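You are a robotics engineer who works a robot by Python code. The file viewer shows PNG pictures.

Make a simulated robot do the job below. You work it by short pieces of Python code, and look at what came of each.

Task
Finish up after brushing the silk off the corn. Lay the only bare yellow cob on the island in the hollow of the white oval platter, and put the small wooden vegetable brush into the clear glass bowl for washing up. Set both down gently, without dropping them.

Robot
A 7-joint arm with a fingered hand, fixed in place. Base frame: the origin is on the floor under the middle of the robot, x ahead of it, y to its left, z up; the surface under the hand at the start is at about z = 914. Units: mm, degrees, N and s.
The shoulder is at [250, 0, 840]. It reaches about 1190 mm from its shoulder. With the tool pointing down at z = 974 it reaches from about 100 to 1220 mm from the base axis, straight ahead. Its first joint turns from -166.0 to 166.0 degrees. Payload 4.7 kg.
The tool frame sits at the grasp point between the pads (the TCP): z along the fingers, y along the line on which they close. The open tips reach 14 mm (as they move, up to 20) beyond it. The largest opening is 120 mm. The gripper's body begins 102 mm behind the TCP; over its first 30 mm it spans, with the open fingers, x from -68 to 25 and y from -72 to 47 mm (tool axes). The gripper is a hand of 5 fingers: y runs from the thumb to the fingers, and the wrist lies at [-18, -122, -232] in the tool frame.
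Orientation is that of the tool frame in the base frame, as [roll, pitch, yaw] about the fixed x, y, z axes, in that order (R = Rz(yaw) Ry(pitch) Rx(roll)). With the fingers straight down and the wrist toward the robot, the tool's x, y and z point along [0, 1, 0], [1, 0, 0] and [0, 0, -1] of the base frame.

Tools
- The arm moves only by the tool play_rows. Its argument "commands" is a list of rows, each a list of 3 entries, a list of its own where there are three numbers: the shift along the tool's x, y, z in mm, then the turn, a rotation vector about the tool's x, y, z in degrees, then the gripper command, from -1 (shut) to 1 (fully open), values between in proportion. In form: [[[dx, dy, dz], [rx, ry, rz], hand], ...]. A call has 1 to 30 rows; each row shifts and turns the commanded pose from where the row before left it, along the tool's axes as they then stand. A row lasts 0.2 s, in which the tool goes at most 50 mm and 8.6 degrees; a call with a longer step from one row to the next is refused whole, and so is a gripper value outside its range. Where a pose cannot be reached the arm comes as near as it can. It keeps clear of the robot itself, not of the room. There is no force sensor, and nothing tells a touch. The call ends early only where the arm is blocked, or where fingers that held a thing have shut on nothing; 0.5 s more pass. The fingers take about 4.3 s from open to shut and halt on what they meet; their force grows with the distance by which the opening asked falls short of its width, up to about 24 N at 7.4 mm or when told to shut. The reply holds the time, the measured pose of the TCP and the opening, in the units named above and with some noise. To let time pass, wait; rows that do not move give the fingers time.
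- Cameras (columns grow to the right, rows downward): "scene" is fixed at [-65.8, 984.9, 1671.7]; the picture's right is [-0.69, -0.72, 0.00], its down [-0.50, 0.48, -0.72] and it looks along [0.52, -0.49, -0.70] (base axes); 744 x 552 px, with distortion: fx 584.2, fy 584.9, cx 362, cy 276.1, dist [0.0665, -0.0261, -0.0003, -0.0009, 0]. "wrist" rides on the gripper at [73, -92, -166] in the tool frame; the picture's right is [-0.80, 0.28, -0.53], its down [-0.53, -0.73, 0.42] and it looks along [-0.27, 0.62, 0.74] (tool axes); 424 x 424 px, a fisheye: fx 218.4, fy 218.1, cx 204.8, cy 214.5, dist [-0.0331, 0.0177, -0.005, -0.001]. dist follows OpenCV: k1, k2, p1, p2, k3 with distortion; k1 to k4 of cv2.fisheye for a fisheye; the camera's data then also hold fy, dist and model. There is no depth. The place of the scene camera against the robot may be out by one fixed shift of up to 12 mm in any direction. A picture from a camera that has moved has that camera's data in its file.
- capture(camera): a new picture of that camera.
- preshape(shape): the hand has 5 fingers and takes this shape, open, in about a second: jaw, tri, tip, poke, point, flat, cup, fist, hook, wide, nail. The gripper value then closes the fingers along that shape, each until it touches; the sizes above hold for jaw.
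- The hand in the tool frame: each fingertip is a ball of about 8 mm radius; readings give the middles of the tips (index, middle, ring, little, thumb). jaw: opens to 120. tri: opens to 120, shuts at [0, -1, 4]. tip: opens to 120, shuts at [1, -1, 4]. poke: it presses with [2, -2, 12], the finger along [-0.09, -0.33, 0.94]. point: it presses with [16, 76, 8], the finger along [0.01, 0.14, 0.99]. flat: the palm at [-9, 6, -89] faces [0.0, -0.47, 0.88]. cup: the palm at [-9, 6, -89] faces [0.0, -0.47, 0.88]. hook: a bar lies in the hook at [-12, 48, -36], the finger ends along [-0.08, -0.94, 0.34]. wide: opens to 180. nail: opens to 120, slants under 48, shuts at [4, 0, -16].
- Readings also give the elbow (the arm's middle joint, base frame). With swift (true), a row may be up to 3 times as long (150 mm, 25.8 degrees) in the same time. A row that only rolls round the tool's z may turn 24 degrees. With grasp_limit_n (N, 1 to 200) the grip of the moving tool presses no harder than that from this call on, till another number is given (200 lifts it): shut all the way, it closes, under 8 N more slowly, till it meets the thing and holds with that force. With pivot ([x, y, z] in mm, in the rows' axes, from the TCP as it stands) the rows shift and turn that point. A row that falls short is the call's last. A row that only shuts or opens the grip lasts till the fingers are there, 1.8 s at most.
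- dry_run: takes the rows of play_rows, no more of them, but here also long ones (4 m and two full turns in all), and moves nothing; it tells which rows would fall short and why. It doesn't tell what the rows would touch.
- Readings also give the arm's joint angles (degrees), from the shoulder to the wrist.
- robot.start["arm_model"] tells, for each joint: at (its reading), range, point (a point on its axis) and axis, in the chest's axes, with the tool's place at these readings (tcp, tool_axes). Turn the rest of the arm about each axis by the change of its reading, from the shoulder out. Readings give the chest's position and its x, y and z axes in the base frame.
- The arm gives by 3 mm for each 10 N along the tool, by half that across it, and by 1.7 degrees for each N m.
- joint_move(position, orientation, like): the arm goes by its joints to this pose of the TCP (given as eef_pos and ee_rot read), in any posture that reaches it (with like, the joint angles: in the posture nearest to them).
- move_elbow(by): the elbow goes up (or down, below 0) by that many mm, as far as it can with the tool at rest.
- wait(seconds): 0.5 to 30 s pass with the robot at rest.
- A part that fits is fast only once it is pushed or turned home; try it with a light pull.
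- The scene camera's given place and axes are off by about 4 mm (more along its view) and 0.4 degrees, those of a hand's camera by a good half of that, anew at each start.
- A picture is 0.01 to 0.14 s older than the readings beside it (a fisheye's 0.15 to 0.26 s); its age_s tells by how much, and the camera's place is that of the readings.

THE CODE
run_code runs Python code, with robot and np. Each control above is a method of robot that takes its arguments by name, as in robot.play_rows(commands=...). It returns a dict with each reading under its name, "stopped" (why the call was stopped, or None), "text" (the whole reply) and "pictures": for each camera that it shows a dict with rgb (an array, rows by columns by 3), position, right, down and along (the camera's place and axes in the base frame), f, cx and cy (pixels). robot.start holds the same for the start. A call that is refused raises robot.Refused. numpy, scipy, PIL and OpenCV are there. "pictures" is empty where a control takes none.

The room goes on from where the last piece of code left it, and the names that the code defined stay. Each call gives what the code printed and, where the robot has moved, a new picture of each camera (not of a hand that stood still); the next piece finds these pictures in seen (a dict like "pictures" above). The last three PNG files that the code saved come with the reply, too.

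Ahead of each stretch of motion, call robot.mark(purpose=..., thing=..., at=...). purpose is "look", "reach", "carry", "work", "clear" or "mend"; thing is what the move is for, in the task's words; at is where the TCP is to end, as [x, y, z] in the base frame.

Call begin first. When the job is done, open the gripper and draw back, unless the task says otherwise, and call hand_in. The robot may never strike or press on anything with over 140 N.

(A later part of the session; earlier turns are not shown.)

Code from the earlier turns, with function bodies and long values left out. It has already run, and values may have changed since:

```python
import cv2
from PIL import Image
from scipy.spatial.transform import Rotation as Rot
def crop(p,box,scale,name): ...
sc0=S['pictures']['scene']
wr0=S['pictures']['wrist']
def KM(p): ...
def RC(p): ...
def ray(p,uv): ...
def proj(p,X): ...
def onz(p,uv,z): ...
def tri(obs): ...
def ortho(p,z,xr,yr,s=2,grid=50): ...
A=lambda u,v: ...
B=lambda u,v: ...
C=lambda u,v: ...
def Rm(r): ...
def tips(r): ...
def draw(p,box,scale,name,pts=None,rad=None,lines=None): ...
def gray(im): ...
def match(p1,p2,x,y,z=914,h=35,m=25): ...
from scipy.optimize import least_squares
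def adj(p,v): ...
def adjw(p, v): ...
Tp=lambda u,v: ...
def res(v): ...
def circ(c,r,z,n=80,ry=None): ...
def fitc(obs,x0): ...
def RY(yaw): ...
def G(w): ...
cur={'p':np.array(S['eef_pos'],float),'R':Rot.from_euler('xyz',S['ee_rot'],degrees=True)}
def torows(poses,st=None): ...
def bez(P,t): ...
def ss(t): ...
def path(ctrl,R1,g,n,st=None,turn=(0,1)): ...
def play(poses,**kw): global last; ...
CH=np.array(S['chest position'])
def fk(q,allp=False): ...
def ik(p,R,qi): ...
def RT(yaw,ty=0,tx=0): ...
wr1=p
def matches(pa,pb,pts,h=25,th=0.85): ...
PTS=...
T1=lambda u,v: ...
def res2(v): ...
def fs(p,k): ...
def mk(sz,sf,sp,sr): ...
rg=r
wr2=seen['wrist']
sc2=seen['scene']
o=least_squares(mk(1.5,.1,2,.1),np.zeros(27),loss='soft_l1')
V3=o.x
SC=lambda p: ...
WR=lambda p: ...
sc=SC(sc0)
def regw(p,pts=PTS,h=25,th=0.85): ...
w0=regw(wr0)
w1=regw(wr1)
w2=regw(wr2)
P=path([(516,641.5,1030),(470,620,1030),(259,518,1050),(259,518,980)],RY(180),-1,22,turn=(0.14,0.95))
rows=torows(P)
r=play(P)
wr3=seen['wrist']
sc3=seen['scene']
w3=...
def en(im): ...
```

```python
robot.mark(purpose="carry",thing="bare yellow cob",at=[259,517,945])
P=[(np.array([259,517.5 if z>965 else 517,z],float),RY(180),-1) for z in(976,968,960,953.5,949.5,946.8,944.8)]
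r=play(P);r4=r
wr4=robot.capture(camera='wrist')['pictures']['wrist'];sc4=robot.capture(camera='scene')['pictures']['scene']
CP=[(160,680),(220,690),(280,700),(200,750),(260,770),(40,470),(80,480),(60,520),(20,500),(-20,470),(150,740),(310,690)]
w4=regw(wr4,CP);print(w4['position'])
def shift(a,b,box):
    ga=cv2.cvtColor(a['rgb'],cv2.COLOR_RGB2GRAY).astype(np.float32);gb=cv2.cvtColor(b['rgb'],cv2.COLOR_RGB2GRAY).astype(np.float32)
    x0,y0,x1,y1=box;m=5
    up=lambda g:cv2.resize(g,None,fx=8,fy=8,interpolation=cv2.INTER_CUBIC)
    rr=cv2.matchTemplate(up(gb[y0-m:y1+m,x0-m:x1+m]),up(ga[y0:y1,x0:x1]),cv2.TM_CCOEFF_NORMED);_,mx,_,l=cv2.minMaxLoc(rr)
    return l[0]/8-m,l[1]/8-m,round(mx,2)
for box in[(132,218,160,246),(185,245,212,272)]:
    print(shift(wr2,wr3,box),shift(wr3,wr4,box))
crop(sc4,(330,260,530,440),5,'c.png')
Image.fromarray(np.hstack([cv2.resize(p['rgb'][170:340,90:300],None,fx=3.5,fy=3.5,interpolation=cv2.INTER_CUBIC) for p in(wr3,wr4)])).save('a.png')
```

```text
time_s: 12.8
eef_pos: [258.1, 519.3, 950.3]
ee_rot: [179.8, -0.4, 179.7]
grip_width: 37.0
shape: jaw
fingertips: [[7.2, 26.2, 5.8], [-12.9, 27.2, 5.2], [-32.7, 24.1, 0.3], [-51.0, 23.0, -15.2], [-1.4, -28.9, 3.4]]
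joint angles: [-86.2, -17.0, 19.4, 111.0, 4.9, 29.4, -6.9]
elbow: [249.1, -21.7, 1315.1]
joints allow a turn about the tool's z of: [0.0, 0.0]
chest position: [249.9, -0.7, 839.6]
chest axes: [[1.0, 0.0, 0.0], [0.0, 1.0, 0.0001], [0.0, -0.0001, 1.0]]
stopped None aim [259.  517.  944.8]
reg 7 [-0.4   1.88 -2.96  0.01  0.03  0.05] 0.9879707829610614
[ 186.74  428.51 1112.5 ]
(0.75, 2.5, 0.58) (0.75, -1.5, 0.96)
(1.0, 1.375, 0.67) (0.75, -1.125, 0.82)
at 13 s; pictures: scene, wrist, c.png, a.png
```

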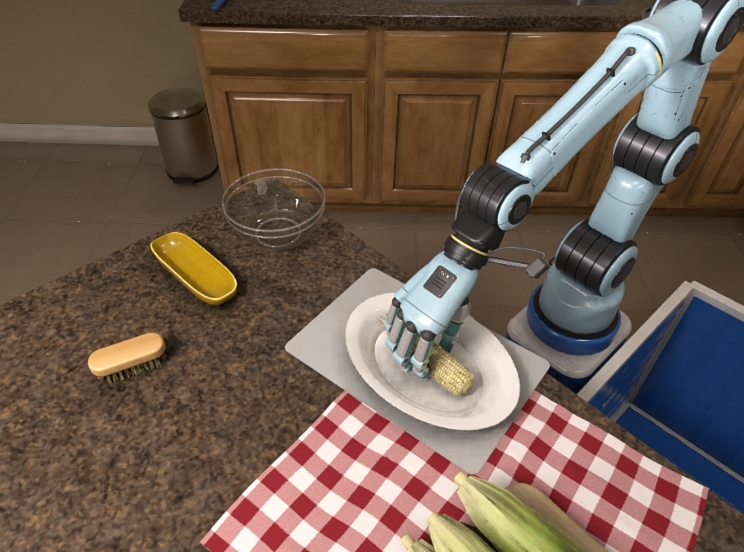

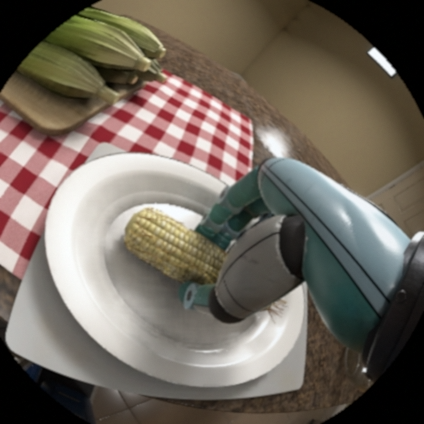

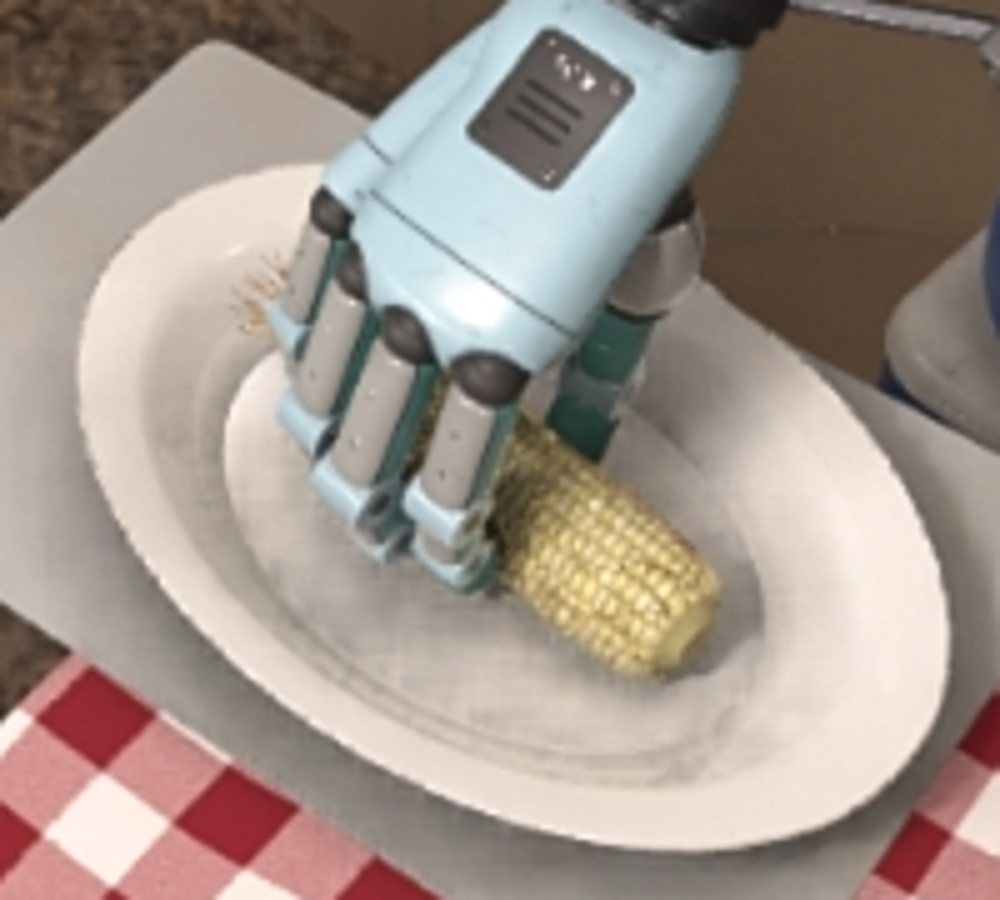

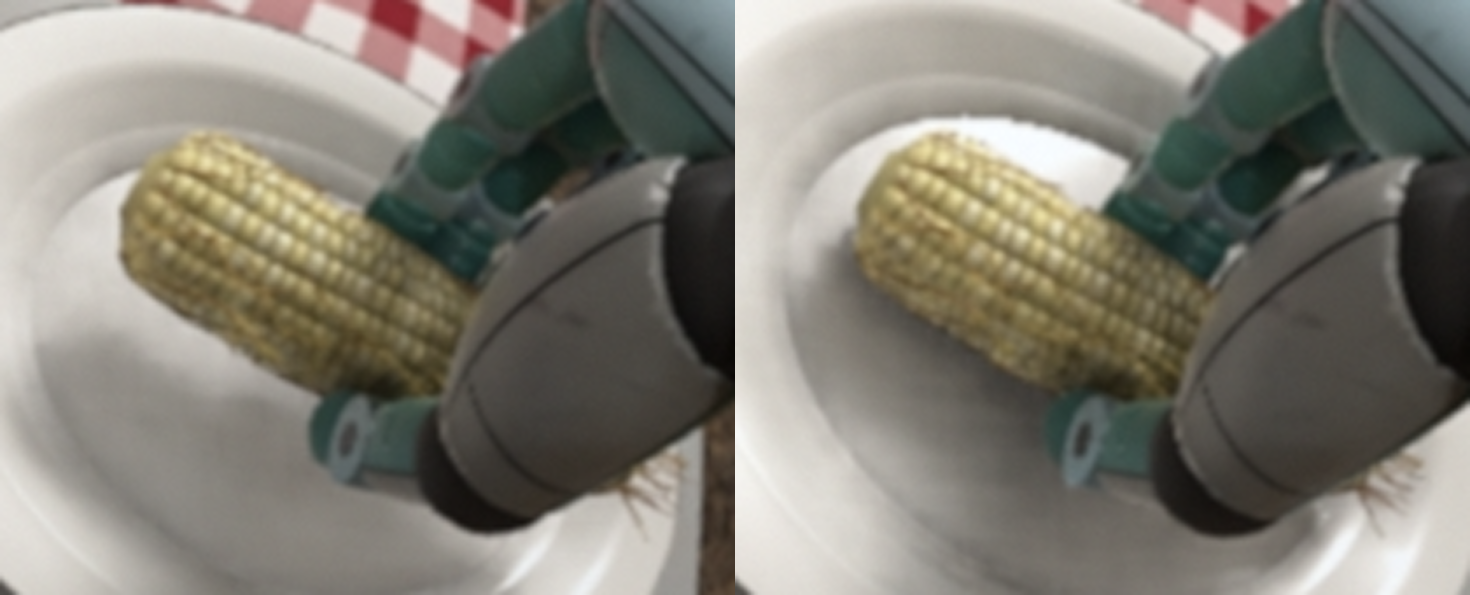

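```python
Image.fromarray(np.hstack([ortho(p,953,(530,640),(780,920),4,10) for p in(sc,w1,w2)])).save('a.png')
def rrect(c,ang,L,Wd,rad,z):
    pts=[]
    for sx,sy,a0 in((1,1,0),(-1,1,90),(-1,-1,180),(1,-1,270)):
        for a in np.radians(np.linspace(a0,a0+90,8)): pts.append([sx*(L/2-rad)+rad*np.cos(a),sy*(Wd/2-rad)+rad*np.sin(a),0])
    pts.append(pts[0])
    return Rot.from_euler('z',ang,degrees=True).apply(pts)+[c[0],c[1],z]
Ls=[rrect((587.5,852),74.5,106,43,18,z) for z in(952,936)]+[rrect((587.5,852),74.5,96,34,14,914)]
draw(w2,(25,55,125,160),7,'t1.png',lines=Ls);draw(sc,(75,305,180,410),7,'t2.png',lines=Ls)
Image.fromarray(np.hstack([np.array(Image.open('t1.png')),np.array(Image.open('t2.png'))])).save('b.png')
av=np.mean([robot.capture(camera='scene')['pictures']['scene']['rgb'].astype(float) for i in range(5)],0)
sav=dict(sc);sav['rgb']=np.clip(av*1.8-20,0,255).astype(np.uint8)
draw(sav,(210,160,340,265),9,'c.png')
```

```text
at 13 s; pictures: t2.png, b.png, c.png
```

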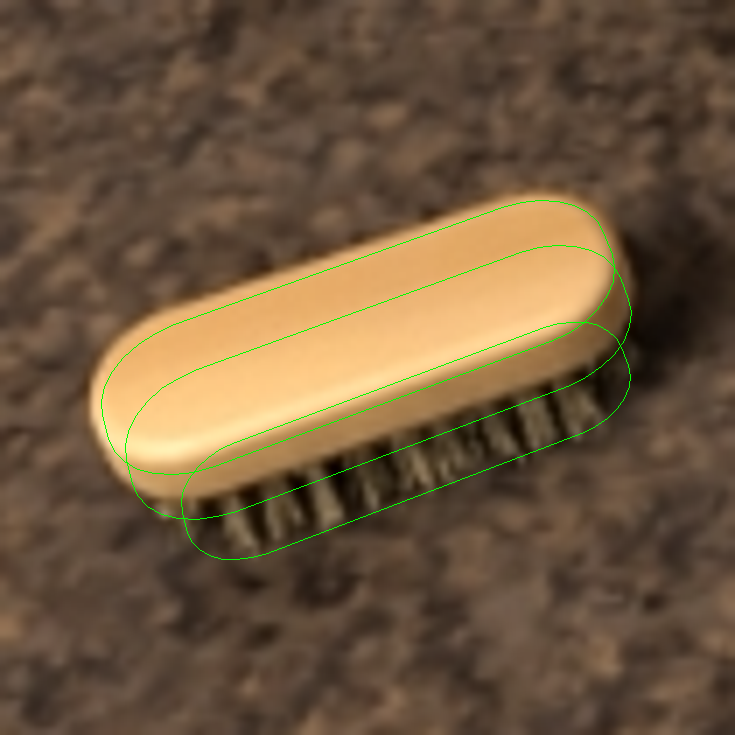

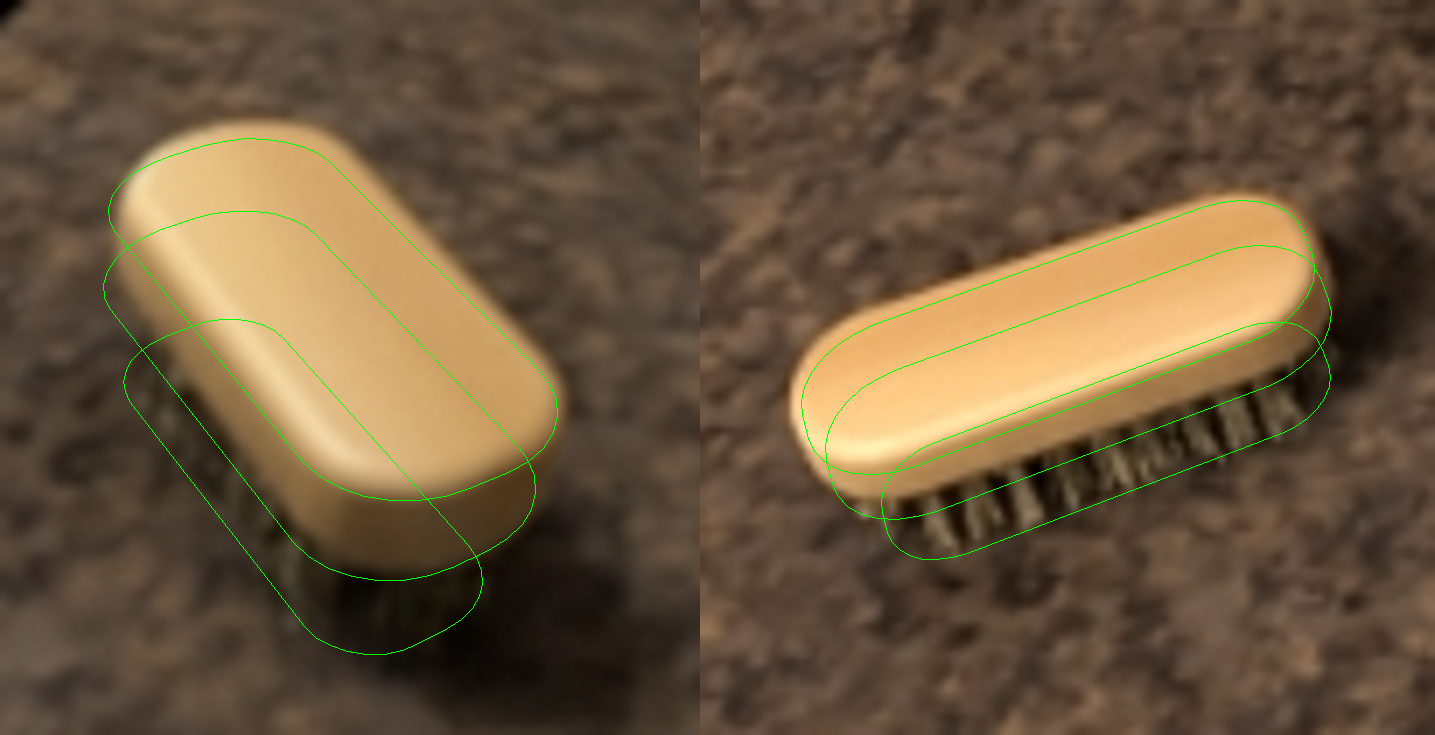

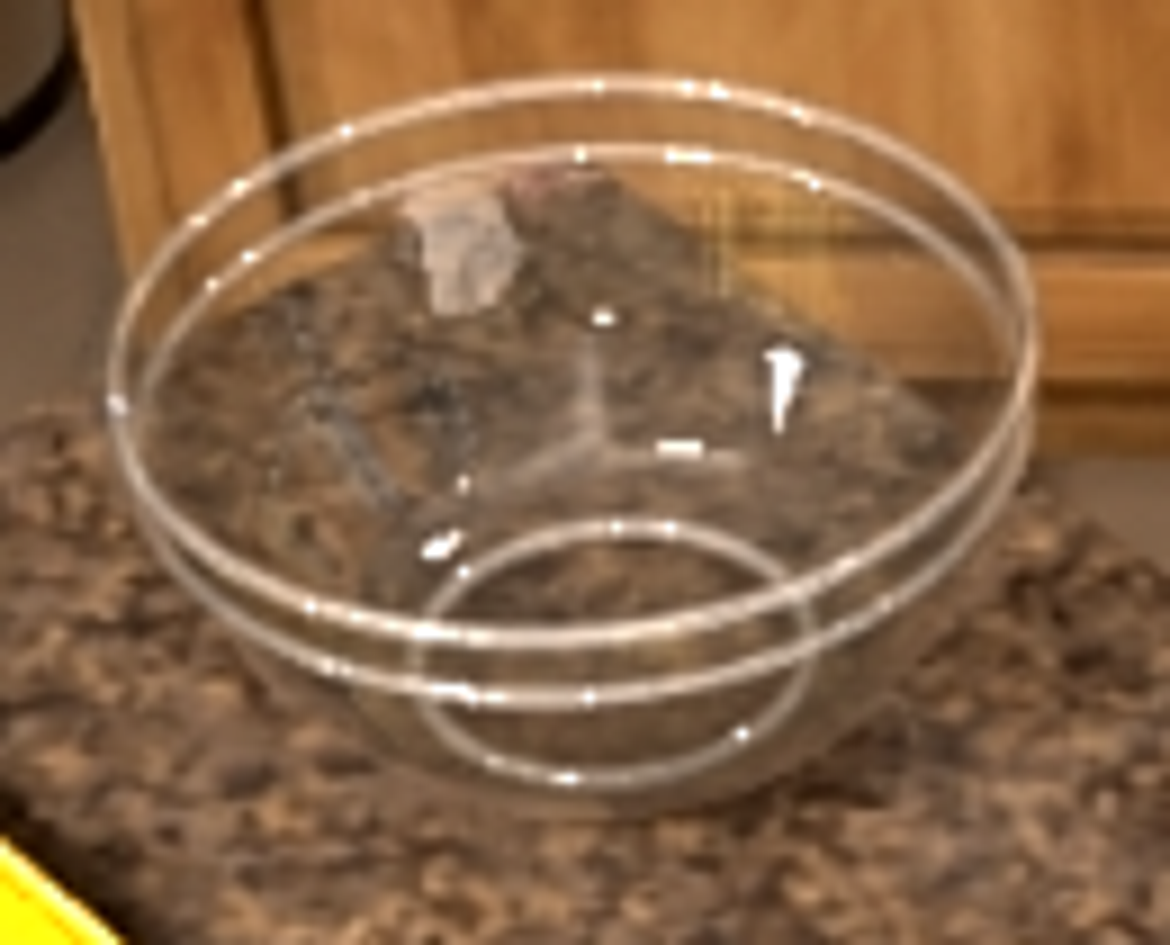

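```python
from scipy.spatial import ConvexHull
def sil(p,box,th):
    im=cv2.resize(p['rgb'][box[1]:box[3],box[0]:box[2]],None,fx=6,fy=6,interpolation=cv2.INTER_CUBIC).astype(float)
    s=im[...,0]-im[...,2]
    mx=cv2.dilate(s,np.ones((25,25)))
    m=((s>th)&(s>(mx+22)/2)).astype(np.uint8);m=cv2.morphologyEx(m,cv2.MORPH_OPEN,cv2.getStructuringElement(2,(41,41)))
    c=max(cv2.findContours(m,cv2.RETR_EXTERNAL,cv2.CHAIN_APPROX_NONE)[0],key=cv2.contourArea)[:,0]
    return (c+.5)/6-.5+box[:2]
an=np.linspace(0,2*np.pi,72,endpoint=False);D=np.c_[np.cos(an),np.sin(an)]
views=[(sc,(75,305,180,410)),(w1,(25,100,115,195)),(w2,(25,55,125,160))]
sils=[sil(p,b,42) for p,b in views]
def bm(v): 
    x,y,a,L,Wd,rad,z0,z1=v;f=4
    return [rrect((x,y),a,L-2*d,Wd-2*d,rad-d,z) for d,z in((f,z1),(.3*f,z1-.3*f),(0,z1-f),(0,z0+f),(.3*f,z0+.3*f),(f,z0))]
def fb(v):
    X=np.vstack(bm(v));return np.concatenate([(proj(p,X)@D.T).max(0)-(s@D.T).max(0) for (p,b),s in zip(views,sils)])
o=least_squares(fb,[588,852,74.5,108,42,18,937,955],loss='soft_l1',f_scale=.3);BR=o.x;print(BR,np.std(o.fun))
Ls=bm(BR)[2:4]
draw(w2,(25,55,125,160),7,'t1.png',lines=Ls);draw(sc,(75,305,180,410),7,'t2.png',lines=Ls)
Image.fromarray(np.hstack([np.array(Image.open('t1.png')),np.array(Image.open('t2.png'))])).save('b.png')
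E=lambda L:[(210+(u+.5)/9-.5,160+(v+.5)/9-.5) for u,v in L]
E2=lambda L:[(130+(u+.5)/8-.5,135+(v+.5)/8-.5) for u,v in L]
ring=[[(sc,E([(117,404),(197,220),(240,186),(346,131),(597,85),(716,90),(802,113),(950,200),(1027,330),(960,490),(820,583),(680,623),(560,638),(425,631),(311,607),(190,540)])),(w0,E2([(335,146),(520,205),(675,358),(500,675),(220,500),(172,405),(160,280)]))],
[(sc,E([(212,285),(249,257),(581,154),(688,155),(812,181),(940,258),(887,604),(588,697),(460,691),(332,667),(220,608)]))],
[(sc,E([(464,571),(617,526),(670,527),(808,630),(742,733),(567,778),(490,760),(413,660)])),(w0,E2([(288,410),(443,500),(380,632),(450,570),(370,428)]))]]
def fbw(v):
    return np.concatenate([np.linalg.norm(onz(p,uv,v[2+2*i])[:,:2]-v[:2],axis=1)-v[3+2*i] for i in range(3) for p,uv in ring[i]])
o=least_squares(fbw,[688,487,1003,95,985,93,917,43],loss='soft_l1');BW=o.x;print(BW,np.std(o.fun))
# silhouette rays -> (r,z) tangent curves
import matplotlib;matplotlib.use('Agg')
```

```text
[589.14 852.19  72.35 110.16  45.47  21.12 938.56 956.31] 0.3384817239242656
[693.28 484.3  998.03  95.63 981.33  93.66 914.94  43.51] 1.068147485315833
Traceback (most recent call last):
  File "code17", line 31, in <module>
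    import matplotlib;matplotlib.use('Agg')
    ^^^^^^^^^^^^^^^^^
ModuleNotFoundError: No module named 'matplotlib'
at 13 s; pictures: t1.png, t2.png, b.png
```

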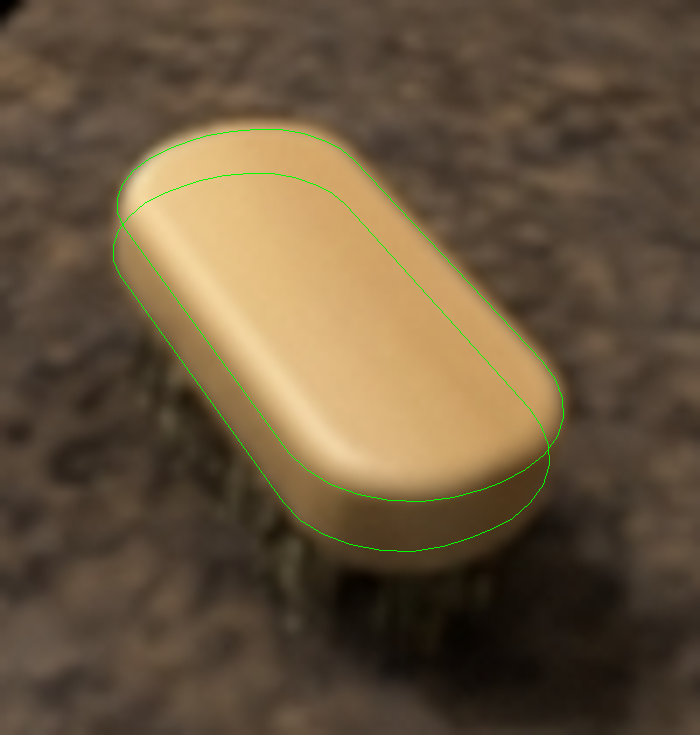

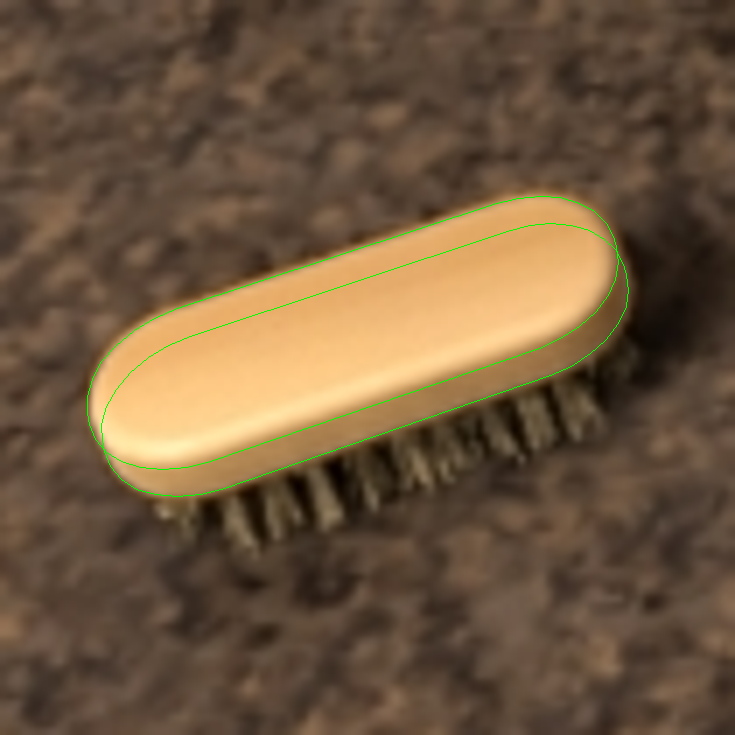

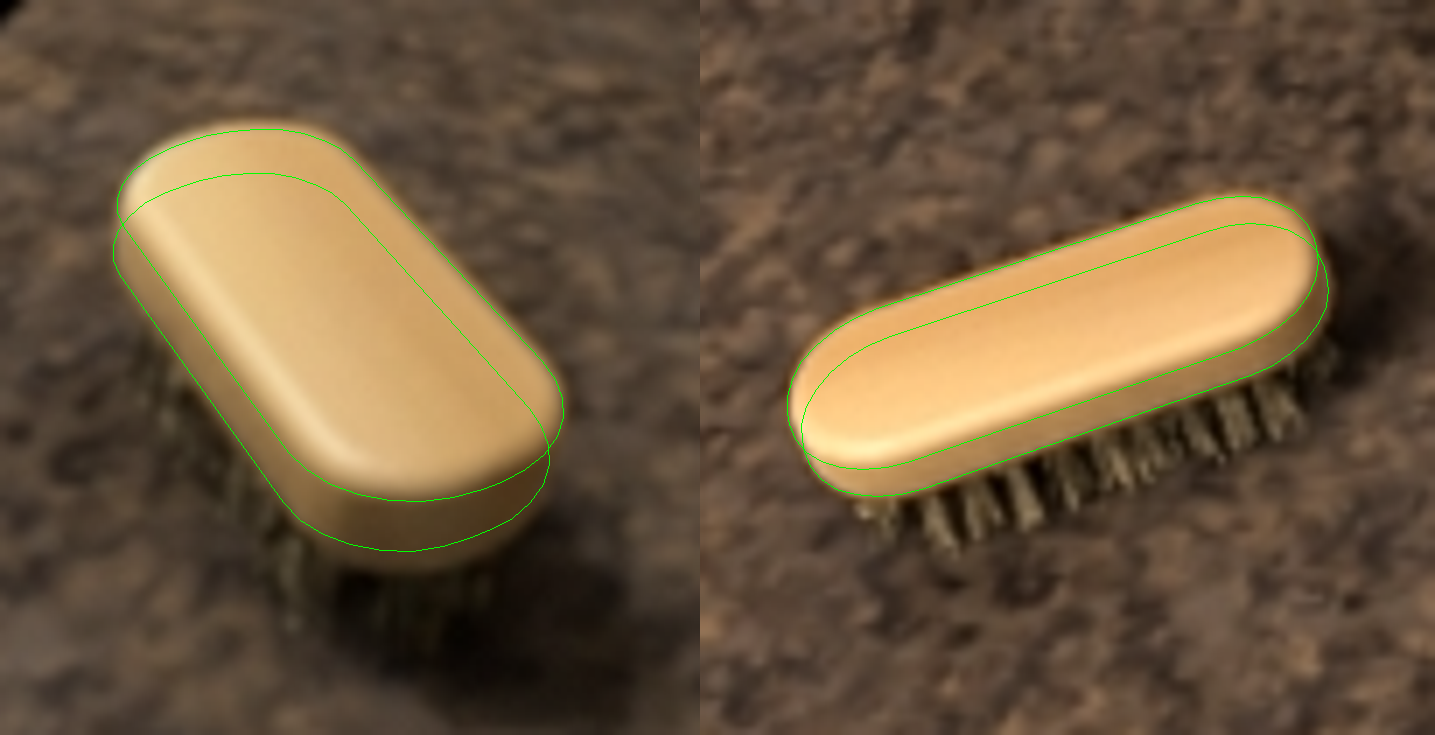

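```python
silp=E([(250,655),(330,735),(420,790),(520,818),(620,822),(720,800),(820,745),(900,670),(950,600)])
for z in range(916,990,6):
    print(z,np.linalg.norm(onz(sc,silp,z)[:,:2]-BW[:2],axis=1).round(0))
qn=np.array(r4['joint angles'])
for yaw,tys in((74.5,(10,12,15,18)),(254.5,(-15,-20,-25,-30))):
  for ty in tys:
    for tx in (0,):
        R=RT(yaw,ty,tx);out=[]
        for back in (0,50):
            p=np.array([589,855,950])-R.apply([0,0,back]);q,e=ik(p,R,qn);out.append((q.round(),round(e,1),np.linalg.norm(fk(q,True)[2][5]-CH).round()))
        print(yaw,ty,tx,out)
```

```text
916 [79. 65. 60. 59. 59. 59. 59. 65. 76.]
922 [78. 67. 65. 65. 66. 65. 64. 67. 75.]
928 [77. 70. 70. 71. 72. 71. 69. 70. 76.]
934 [77. 73. 75. 78. 79. 78. 74. 73. 77.]
940 [78. 77. 81. 84. 86. 85. 80. 77. 78.]
946 [80. 81. 87. 91. 93. 91. 86. 81. 80.]
952 [82. 86. 92. 97. 99. 98. 92. 86. 83.]
958 [ 84.  91.  98. 104. 106. 104.  98.  90.  86.]
964 [ 88.  96. 105. 110. 113. 111. 104.  96.  90.]
970 [ 91. 101. 111. 117. 119. 118. 110. 101.  94.]
976 [ 95. 107. 117. 123. 126. 124. 117. 107.  99.]
982 [100. 113. 123. 130. 133. 131. 123. 112. 104.]
988 [105. 118. 130. 137. 140. 138. 130. 118. 109.]
74.5 10 0 [(array([-76.,  61.,  -6.,  25., -37.,  91.,  91.]), np.float64(0.0), np.float64(921.0)), (array([-76.,  66., -10.,  16., -38.,  97.,  86.]), np.float64(4.9), np.float64(926.0))]
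74.5 12 0 [(array([-76.,  57.,  -3.,  31., -37.,  86.,  95.]), np.float64(0.0), np.float64(913.0)), (array([-76.,  60.,  -7.,  23., -37.,  93.,  90.]), np.float64(0.0), np.float64(922.0))]
74.5 15 0 [(array([-76.,  52.,  -0.,  37., -38.,  81.,  99.]), np.float64(0.0), np.float64(901.0)), (array([-76.,  51.,  -2.,  34., -38.,  85.,  96.]), np.float64(0.0), np.float64(908.0))]
74.5 18 0 [(array([-76.,  48.,   2.,  41., -39.,  76., 103.]), np.float64(0.0), np.float64(889.0)), (array([-76.,  46.,   1.,  40., -38.,  79., 100.]), np.float64(0.0), np.float64(893.0))]
254.5 -15 0 [(array([ -60.,   69.,  -10.,   16.,   40.,   95., -101.]), np.float64(26.9), np.float64(926.0)), (array([ -60.,   66.,  -10.,   16.,   40.,   97., -100.]), np.float64(31.9), np.float64(926.0))]
254.5 -20 0 [(array([ -60.,   69.,  -10.,   16.,   41.,   93., -104.]), np.float64(12.2), np.float64(926.0)), (array([ -60.,   66.,  -10.,   16.,   41.,   96., -102.]), np.float64(14.1), np.float64(926.0))]
254.5 -25 0 [(array([ -60.,   63.,   -6.,   23.,   42.,   88., -110.]), np.float64(0.0), np.float64(922.0)), (array([ -59.,   59.,   -6.,   25.,   42.,   89., -109.]), np.float64(0.0), np.float64(921.0))]
254.5 -30 0 [(array([ -59.,   53.,    0.,   35.,   44.,   78., -119.]), np.float64(0.0), np.float64(903.0)), (array([ -59.,   48.,    1.,   38.,   44.,   80., -119.]), np.float64(0.0), np.float64(897.0))]
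at 13 s; pictures: none, as the robot has not moved
```

```python
Tc=lambda u,v:(330+(u+.5)/5-.5,260+(v+.5)/5-.5)
pT=np.array([258,518,947.]);RTn=RY(180)
def toolx(uv,x):
    o=RTn.inv().apply(sc['position']-pT);d=RTn.inv().apply(ray(sc,uv)[0]);return o+d*(x-o[0])/d[0]
for n,uv,x in[('little PIP',(291,332),-52),('ring PIP',(305,425),-33),('mid PIP',(346,490),-13),('idx PIP',(440,512),8),('little MCP',(331,212),-52),('idx MCP',(490,380),8),('idx DIP',(452,560),7)]:
    print(n,toolx(Tc(*uv),x))
RB=RT(72.5,13);ub=np.array([np.cos(np.radians(72.5)),np.sin(np.radians(72.5)),0])
gB=np.array([589,852,951.5])+9*ub;pre=gB-RB.apply([0,0,45]);print(gB,pre)
Pup=path([(259,517,1040),(330,600,1060),pre-RB.apply([0,0,70])+[-30,-30,0],pre],RB,G(72),22,turn=(0.16,0.97))
rows=torows(Pup);print(max(np.linalg.norm(a[0]) for a in rows),max(np.linalg.norm(a[1]) for a in rows))
for p,R,g in Pup: print(p,R.as_euler('xyz',degrees=True))
print(robot.dry_run(commands=torows(Pup+[(gB,RB,0),(pre,RB,0),(np.array([620,750,1070.]),RB,0),(np.array([693,492,1070.]),RT(90,13),0),(np.array([693,492,955.]),RT(90,13),0)]))['text'])
```

```text
little PIP [-52.    46.93 -69.83]
ring PIP [-33.    59.65 -54.57]
mid PIP [-13.    62.57 -45.29]
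idx PIP [  8.    44.46 -38.57]
little MCP [ -52.     32.63 -111.08]
idx MCP [  8.    28.37 -85.15]
idx DIP [ 7.   34.53 -4.87]
[591.71 860.58 951.5 ] [588.66 850.93 995.35]
35.870686444505075 9.084307953828954
[259.03 517.04 947.97] [180.   0. 180.]
[259.49 517.56 957.06] [180.   0. 180.]
[261.57 519.92 971.16] [180.   0. 180.]
[267.32 526.25 988.3 ] [179.97  -0.02 179.77]
[ 278.37  538.09 1005.05] [179.76  -0.18 177.91]
[ 294.33  554.81 1018.8 ] [179.38  -0.5  174.36]
[ 313.88  574.91 1029.17] [178.88  -1.   169.36]
[ 335.94  597.26 1036.69] [178.31  -1.67 163.14]
[ 359.73  621.11 1041.88] [177.75  -2.53 155.91]
[ 384.65  645.87 1045.11] [177.26  -3.55 147.92]
[ 410.15  671.05 1046.66] [176.89  -4.7  139.37]
[ 435.72  696.21 1046.68] [176.7   -5.94 130.49]
[ 460.87  720.9  1045.3 ] [176.71  -7.21 121.5 ]
[ 485.11  744.72 1042.59] [176.91  -8.45 112.6 ]
[ 507.94  767.22 1038.6 ] [177.29  -9.59 104.03]
[ 528.85  787.97 1033.38] [177.79 -10.59  96.02]
[ 547.33  806.52 1027.01] [178.36 -11.43  88.79]
[ 562.84  822.39 1019.63] [178.93 -12.08  82.6 ]
[ 574.84  835.06 1011.61] [179.43 -12.55  77.68]
[ 582.98  844.08 1003.78] [179.8  -12.85  74.27]
[587.35 849.27 997.71] [179.99 -12.99  72.62]
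[588.66 850.93 995.35] [180.  -13.   72.5]
every row is in reach
fingertips at the last pose, as now bent (base frame): [[718.0, 500.0, 952.0], [719.0, 481.0, 947.0], [716.0, 460.0, 947.0], [715.0, 439.0, 958.0], [663.0, 493.0, 952.0]]
at 13 s; pictures: scene, wrist
```

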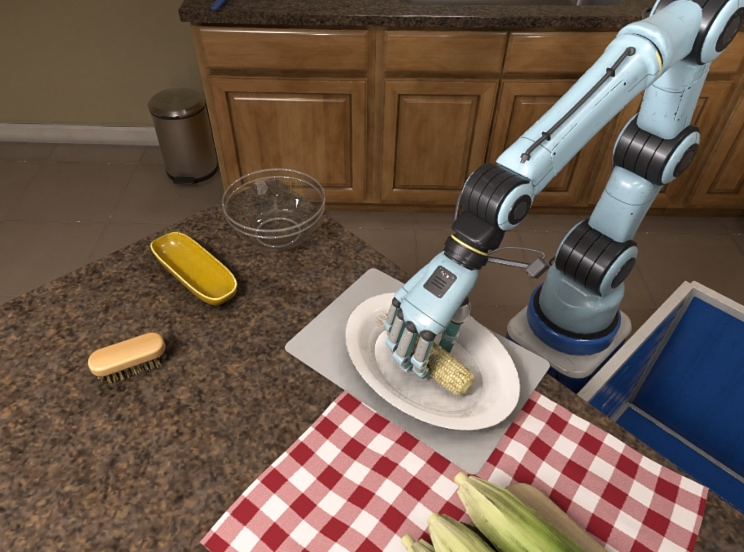

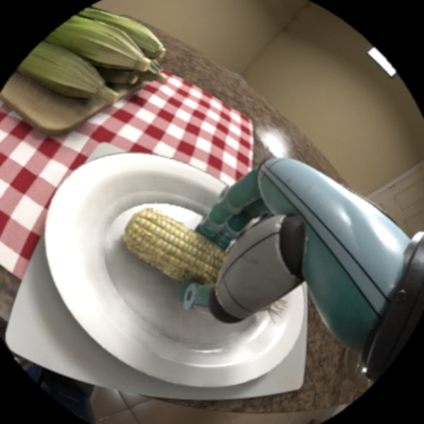

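```python
robot.mark(purpose="clear",thing="bare yellow cob",at=[259,517,945])
r=play([(cur['p'],cur['R'],G(72))])
assert r['grip_width']>62
robot.mark(purpose="reach",thing="small wooden vegetable brush",at=[round(float(a)) for a in gB])
Pup=path([(259,517,1030),(259,517,1060),(380,650,1050),pre-RB.apply([0,0,60])+[-25,-25,0],pre],RB,G(72),24,turn=(0.15,1.0))
r=play(Pup);r5=r;print(tips(r))
```

```text
time_s: 14.5
eef_pos: [257.7, 517.3, 945.4]
ee_rot: [179.8, -0.4, 179.7]
grip_width: 71.2
shape: jaw
fingertips: [[7.9, 44.7, 5.0], [-14.4, 44.0, 5.3], [-32.4, 44.2, 0.7], [-51.1, 48.1, -15.9], [-0.1, -45.7, 2.9]]
joint angles: [-86.1, -16.9, 19.7, 111.2, 5.1, 28.9, -7.0]
elbow: [248.1, -18.3, 1316.9]
joints allow a turn about the tool's z of: [0.0, 0.0]
chest position: [250.0, -0.6, 839.6]
chest axes: [[1.0, 0.0, -0.0001], [0.0, 1.0, -0.0001], [0.0001, 0.0001, 1.0]]
stopped None aim [259.  517.  944.8]
time_s: 19.8
eef_pos: [587.8, 850.3, 995.0]
ee_rot: [-179.7, -13.0, 72.5]
grip_width: 71.5
shape: jaw
fingertips: [[7.9, 44.7, 5.0], [-14.4, 44.0, 5.3], [-32.4, 44.2, 0.7], [-51.1, 48.1, -15.9], [-0.1, -45.7, 2.9]]
joint angles: [-76.3, 65.3, -8.9, 15.1, -37.8, 96.5, 89.5]
elbow: [358.4, 434.6, 1041.4]
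joints allow a turn about the tool's z of: [0.0, -150.0]
chest position: [250.0, -0.5, 839.6]
chest axes: [[1.0, 0.0, -0.0001], [0.0, 1.0, -0.0003], [0.0001, 0.0003, 1.0]]
stopped None aim [588.66 850.93 995.35]
[[633.07 845.33 991.68]
 [625.89 824.88 986.37]
 [620.52 807.1  986.8 ]
 [617.72 784.97 998.75]
 [544.35 864.52 992.39]]
at 20 s; pictures: scene, wrist
```

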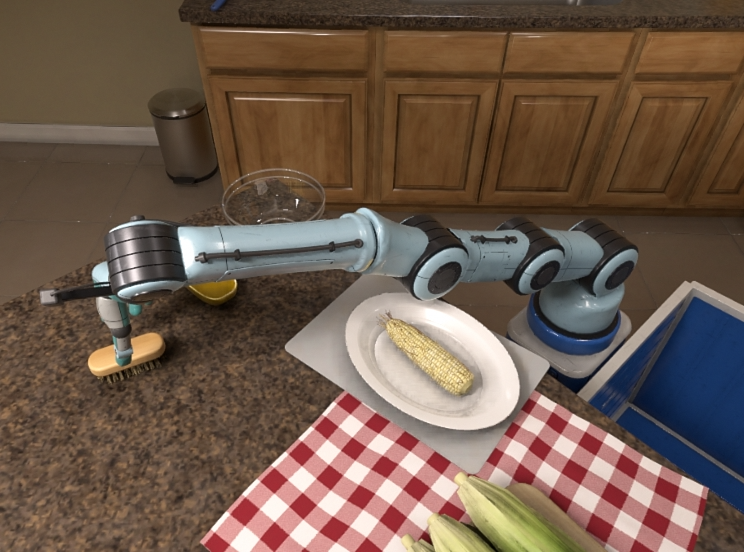

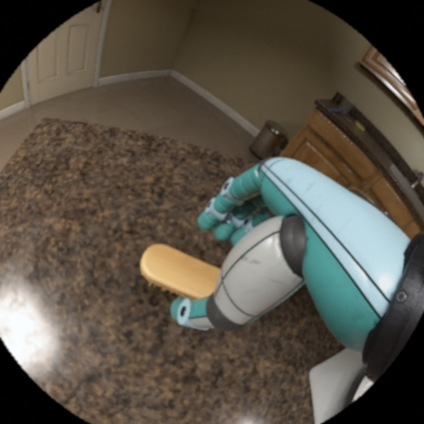

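```python
wr5=seen['wrist'];sc5=seen['scene']
BP=[(450,780),(500,800),(700,900),(520,870),(400,800),(800,900),(700,980),(780,980),(620,960),(550,950),(480,900),(680,1030),(430,860)]
w5=regw(wr5,BP)
camT=np.mean([RY(90).inv().apply(w1['position']-[515.6,643,1004.3]),RY(90).inv().apply(w2['position']-[515.4,641.3,937.5]),RY(90).inv().apply(w0['position']-[406.9,475.7,1219.4]),RY(180).inv().apply(w3['position']-[259,518,980])],0)
print(camT,'TCP by camera',w5['position']-RB.apply(camT))
q5=np.array(r5['joint angles']);print(fk(q5,True))
for p in (pre,(pre+gB)/2,gB):
    q,e=ik(p,RB,q5);print(q,e,fk(q,True)[2][2:4])
draw(w5,(120,170,290,340),6,'a.png',pts=tips(r5)+gB-pre,rad=8,lines=bm(BR)[2:4])
draw(SC(sc5),(60,260,200,400),7,'b.png',pts=tips(r5),rad=8)
crop(sc5,(330,270,530,440),5,'c.png')
```

```text
reg 7 [ 2.69  1.85 -2.48  0.02  0.02  0.01] 0.8966257883757548
[  72.34  -88.56 -165.42] TCP by camera [589.42 852.19 993.37]
(array([586.84, 850.19, 995.85]), array([[ 0.29,  0.95,  0.06],
       [ 0.93, -0.3 ,  0.22],
       [ 0.23, -0.  , -0.97]]), array([[ 249.9 ,   -0.7 ,  679.7 ],
       [ 249.9 ,   -0.7 ,  839.7 ],
       [ 302.38,  214.47,  941.52],
       [ 356.08,  434.59, 1041.03],
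       [ 383.93,  548.89, 1125.28],
       [ 449.94,  819.82, 1218.62],
       [ 493.68,  819.36, 1164.  ]]))
[-76.26  65.92  -9.88  15.51 -38.04  96.41  89.57] 0.8352971017359572 [[ 302.78  215.49  939.13]
 [ 356.47  434.97 1040.06]]
[-76.24  60.65  -4.34  20.97 -37.77  91.99  93.07] 0.00024140402509365867 [[ 300.48  205.69  959.14]
 [ 354.37  425.6  1059.01]]
[-76.22  58.94  -2.04  23.95 -37.74  89.16  95.23] 0.0002473773670488294 [[ 299.69  202.11  965.43]
 [ 353.9   422.99 1062.97]]
at 20 s; pictures: a.png, b.png, c.png
```

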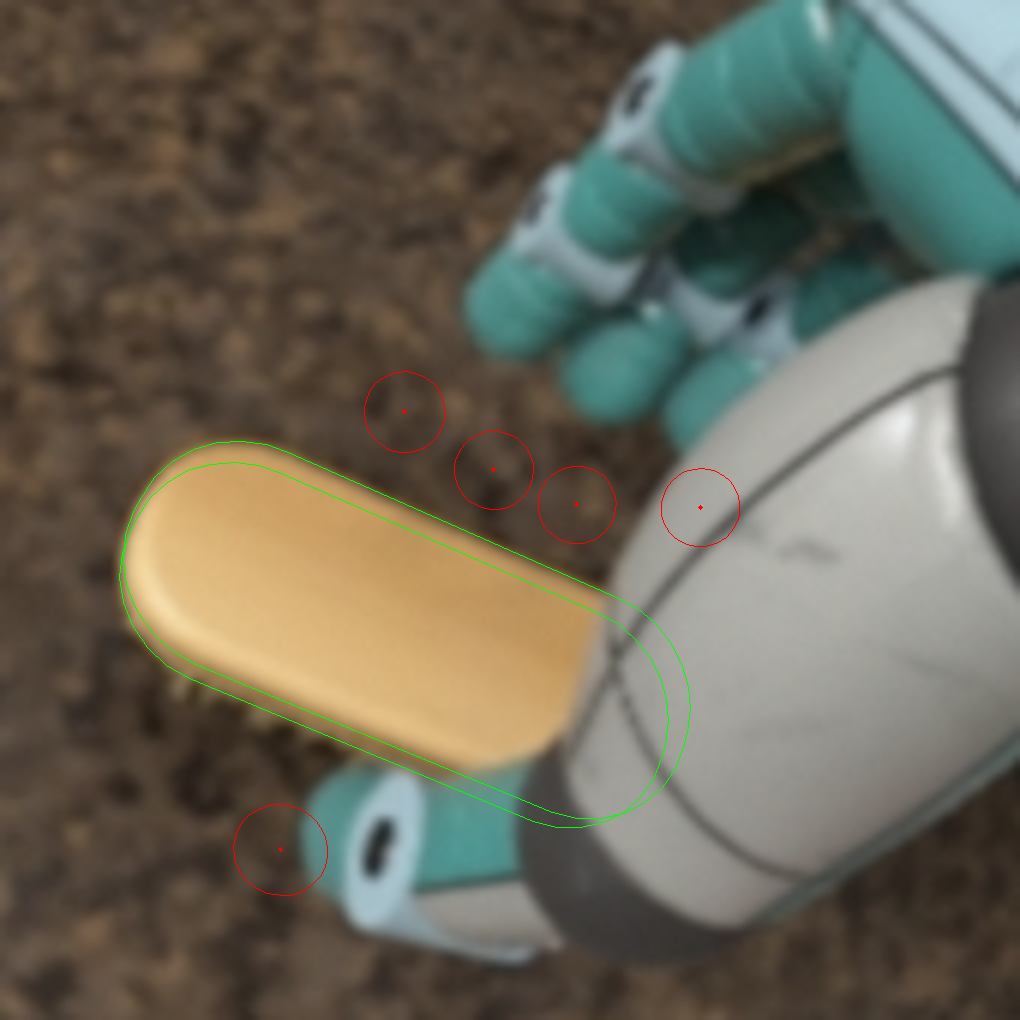

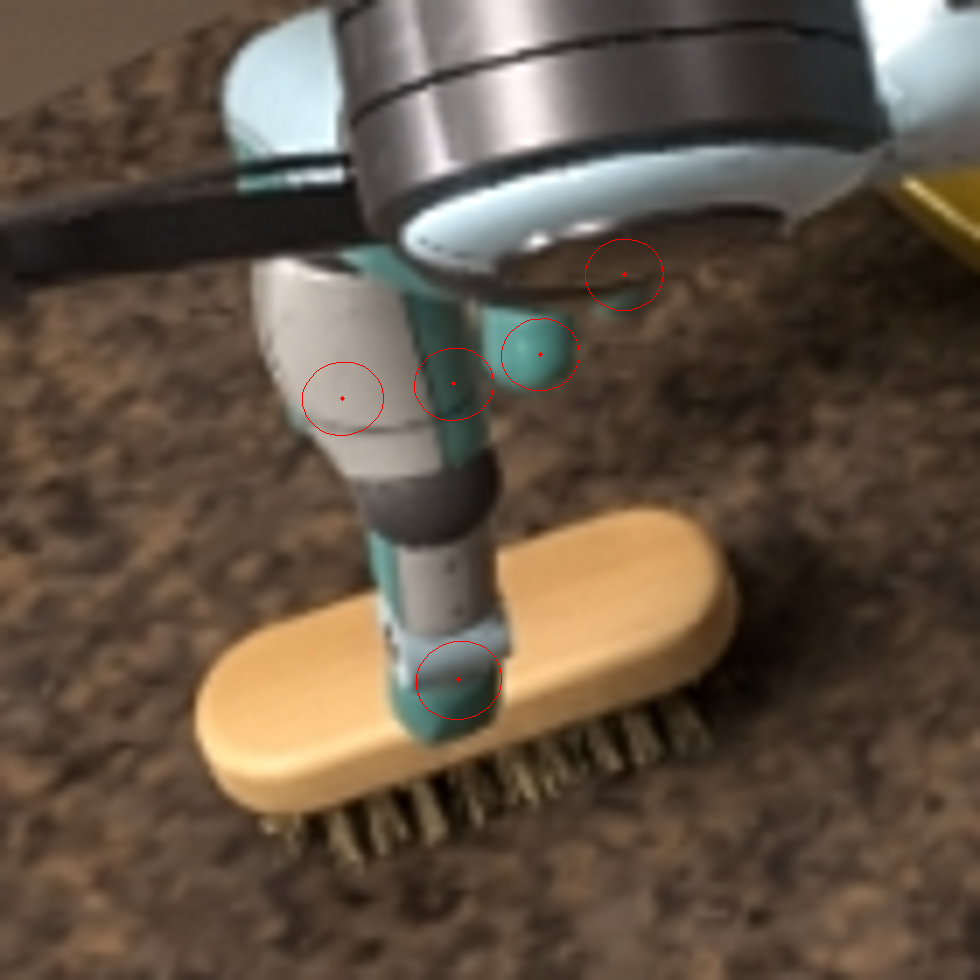

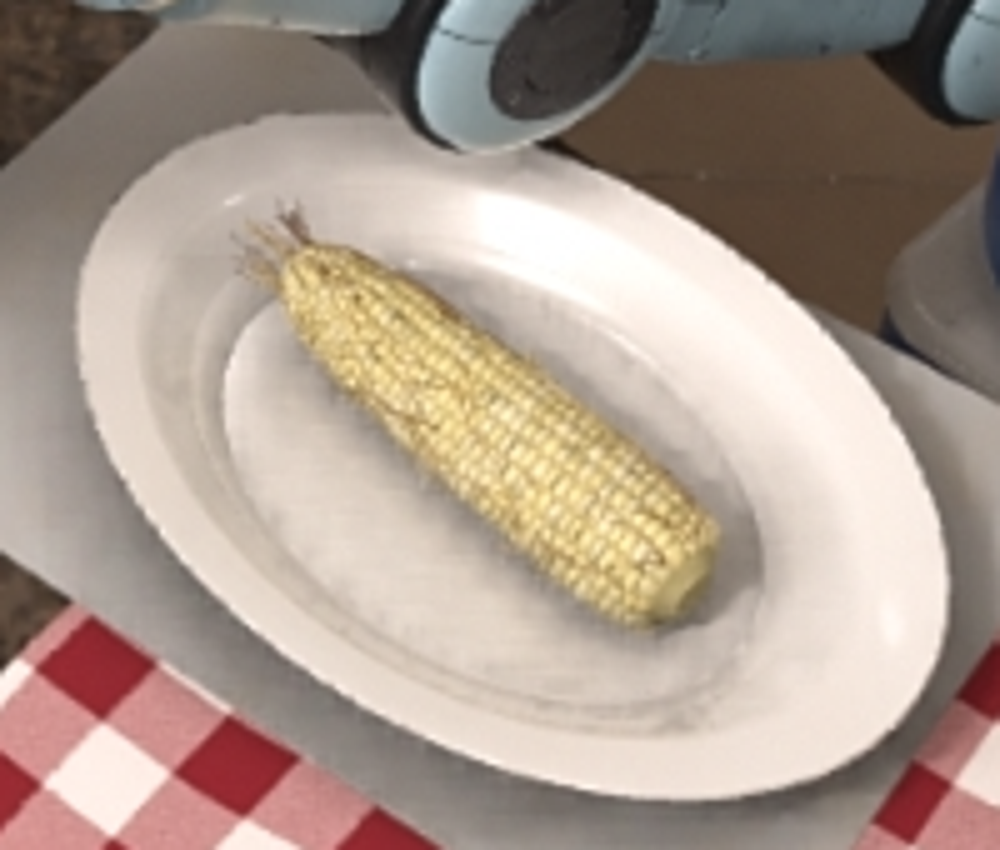

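```python
gB=np.array([591.9,860.3,952.3])
robot.mark(purpose="reach",thing="small wooden vegetable brush",at=[592,860,952])
P=path([gB],RB,G(72),5)
P+=[(P[-1][0],P[-1][1],-1)]
r=play(P,grasp_limit_n=12);r6=r;print(tips(r))
wr6=robot.capture(camera='wrist')['pictures']['wrist'];sc6=robot.capture(camera='scene')['pictures']['scene']
w6=regw(wr6,BP);print('TCP by camera',w6['position']-RB.apply(camT),fk(np.array(r['joint angles']))[0])
draw(w6,(120,170,290,340),6,'a.png',pts=tips(r),rad=8,lines=bm(BR)[2:4])
draw(SC(sc6),(60,270,200,410),7,'b.png',pts=tips(r),rad=8,lines=bm(BR)[2:4])
```

```text
time_s: 23.4
eef_pos: [591.9, 861.5, 953.3]
ee_rot: [-179.7, -12.9, 72.5]
grip_width: 36.2
shape: jaw
fingertips: [[7.0, 26.1, 4.6], [-14.0, 25.4, 3.6], [-32.6, 23.4, 0.2], [-50.2, 21.1, -14.0], [1.3, -31.9, 3.2]]
joint angles: [-76.1, 58.7, -1.9, 24.0, -37.5, 89.2, 95.0]
elbow: [354.5, 424.1, 1065.1]
joints allow a turn about the tool's z of: [0.0, -150.0]
chest position: [250.0, -0.5, 839.6]
chest axes: [[1.0, 0.0, -0.0001], [0.0, 1.0, -0.0003], [0.0001, 0.0003, 1.0]]
stopped None aim [591.9 860.3 952.3]
[[619.14 861.17 950.25]
 [612.25 841.65 946.54]
 [604.68 824.23 945.71]
 [596.45 805.51 955.63]
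 [562.05 872.95 950.63]]
reg 8 [ 2.91  0.97 -2.93 -0.    0.02 -0.  ] 0.9772451910386469
TCP by camera [594.04 862.11 950.12] [592.24 859.31 952.46]
at 23 s; pictures: scene, wrist, a.png, b.png
```

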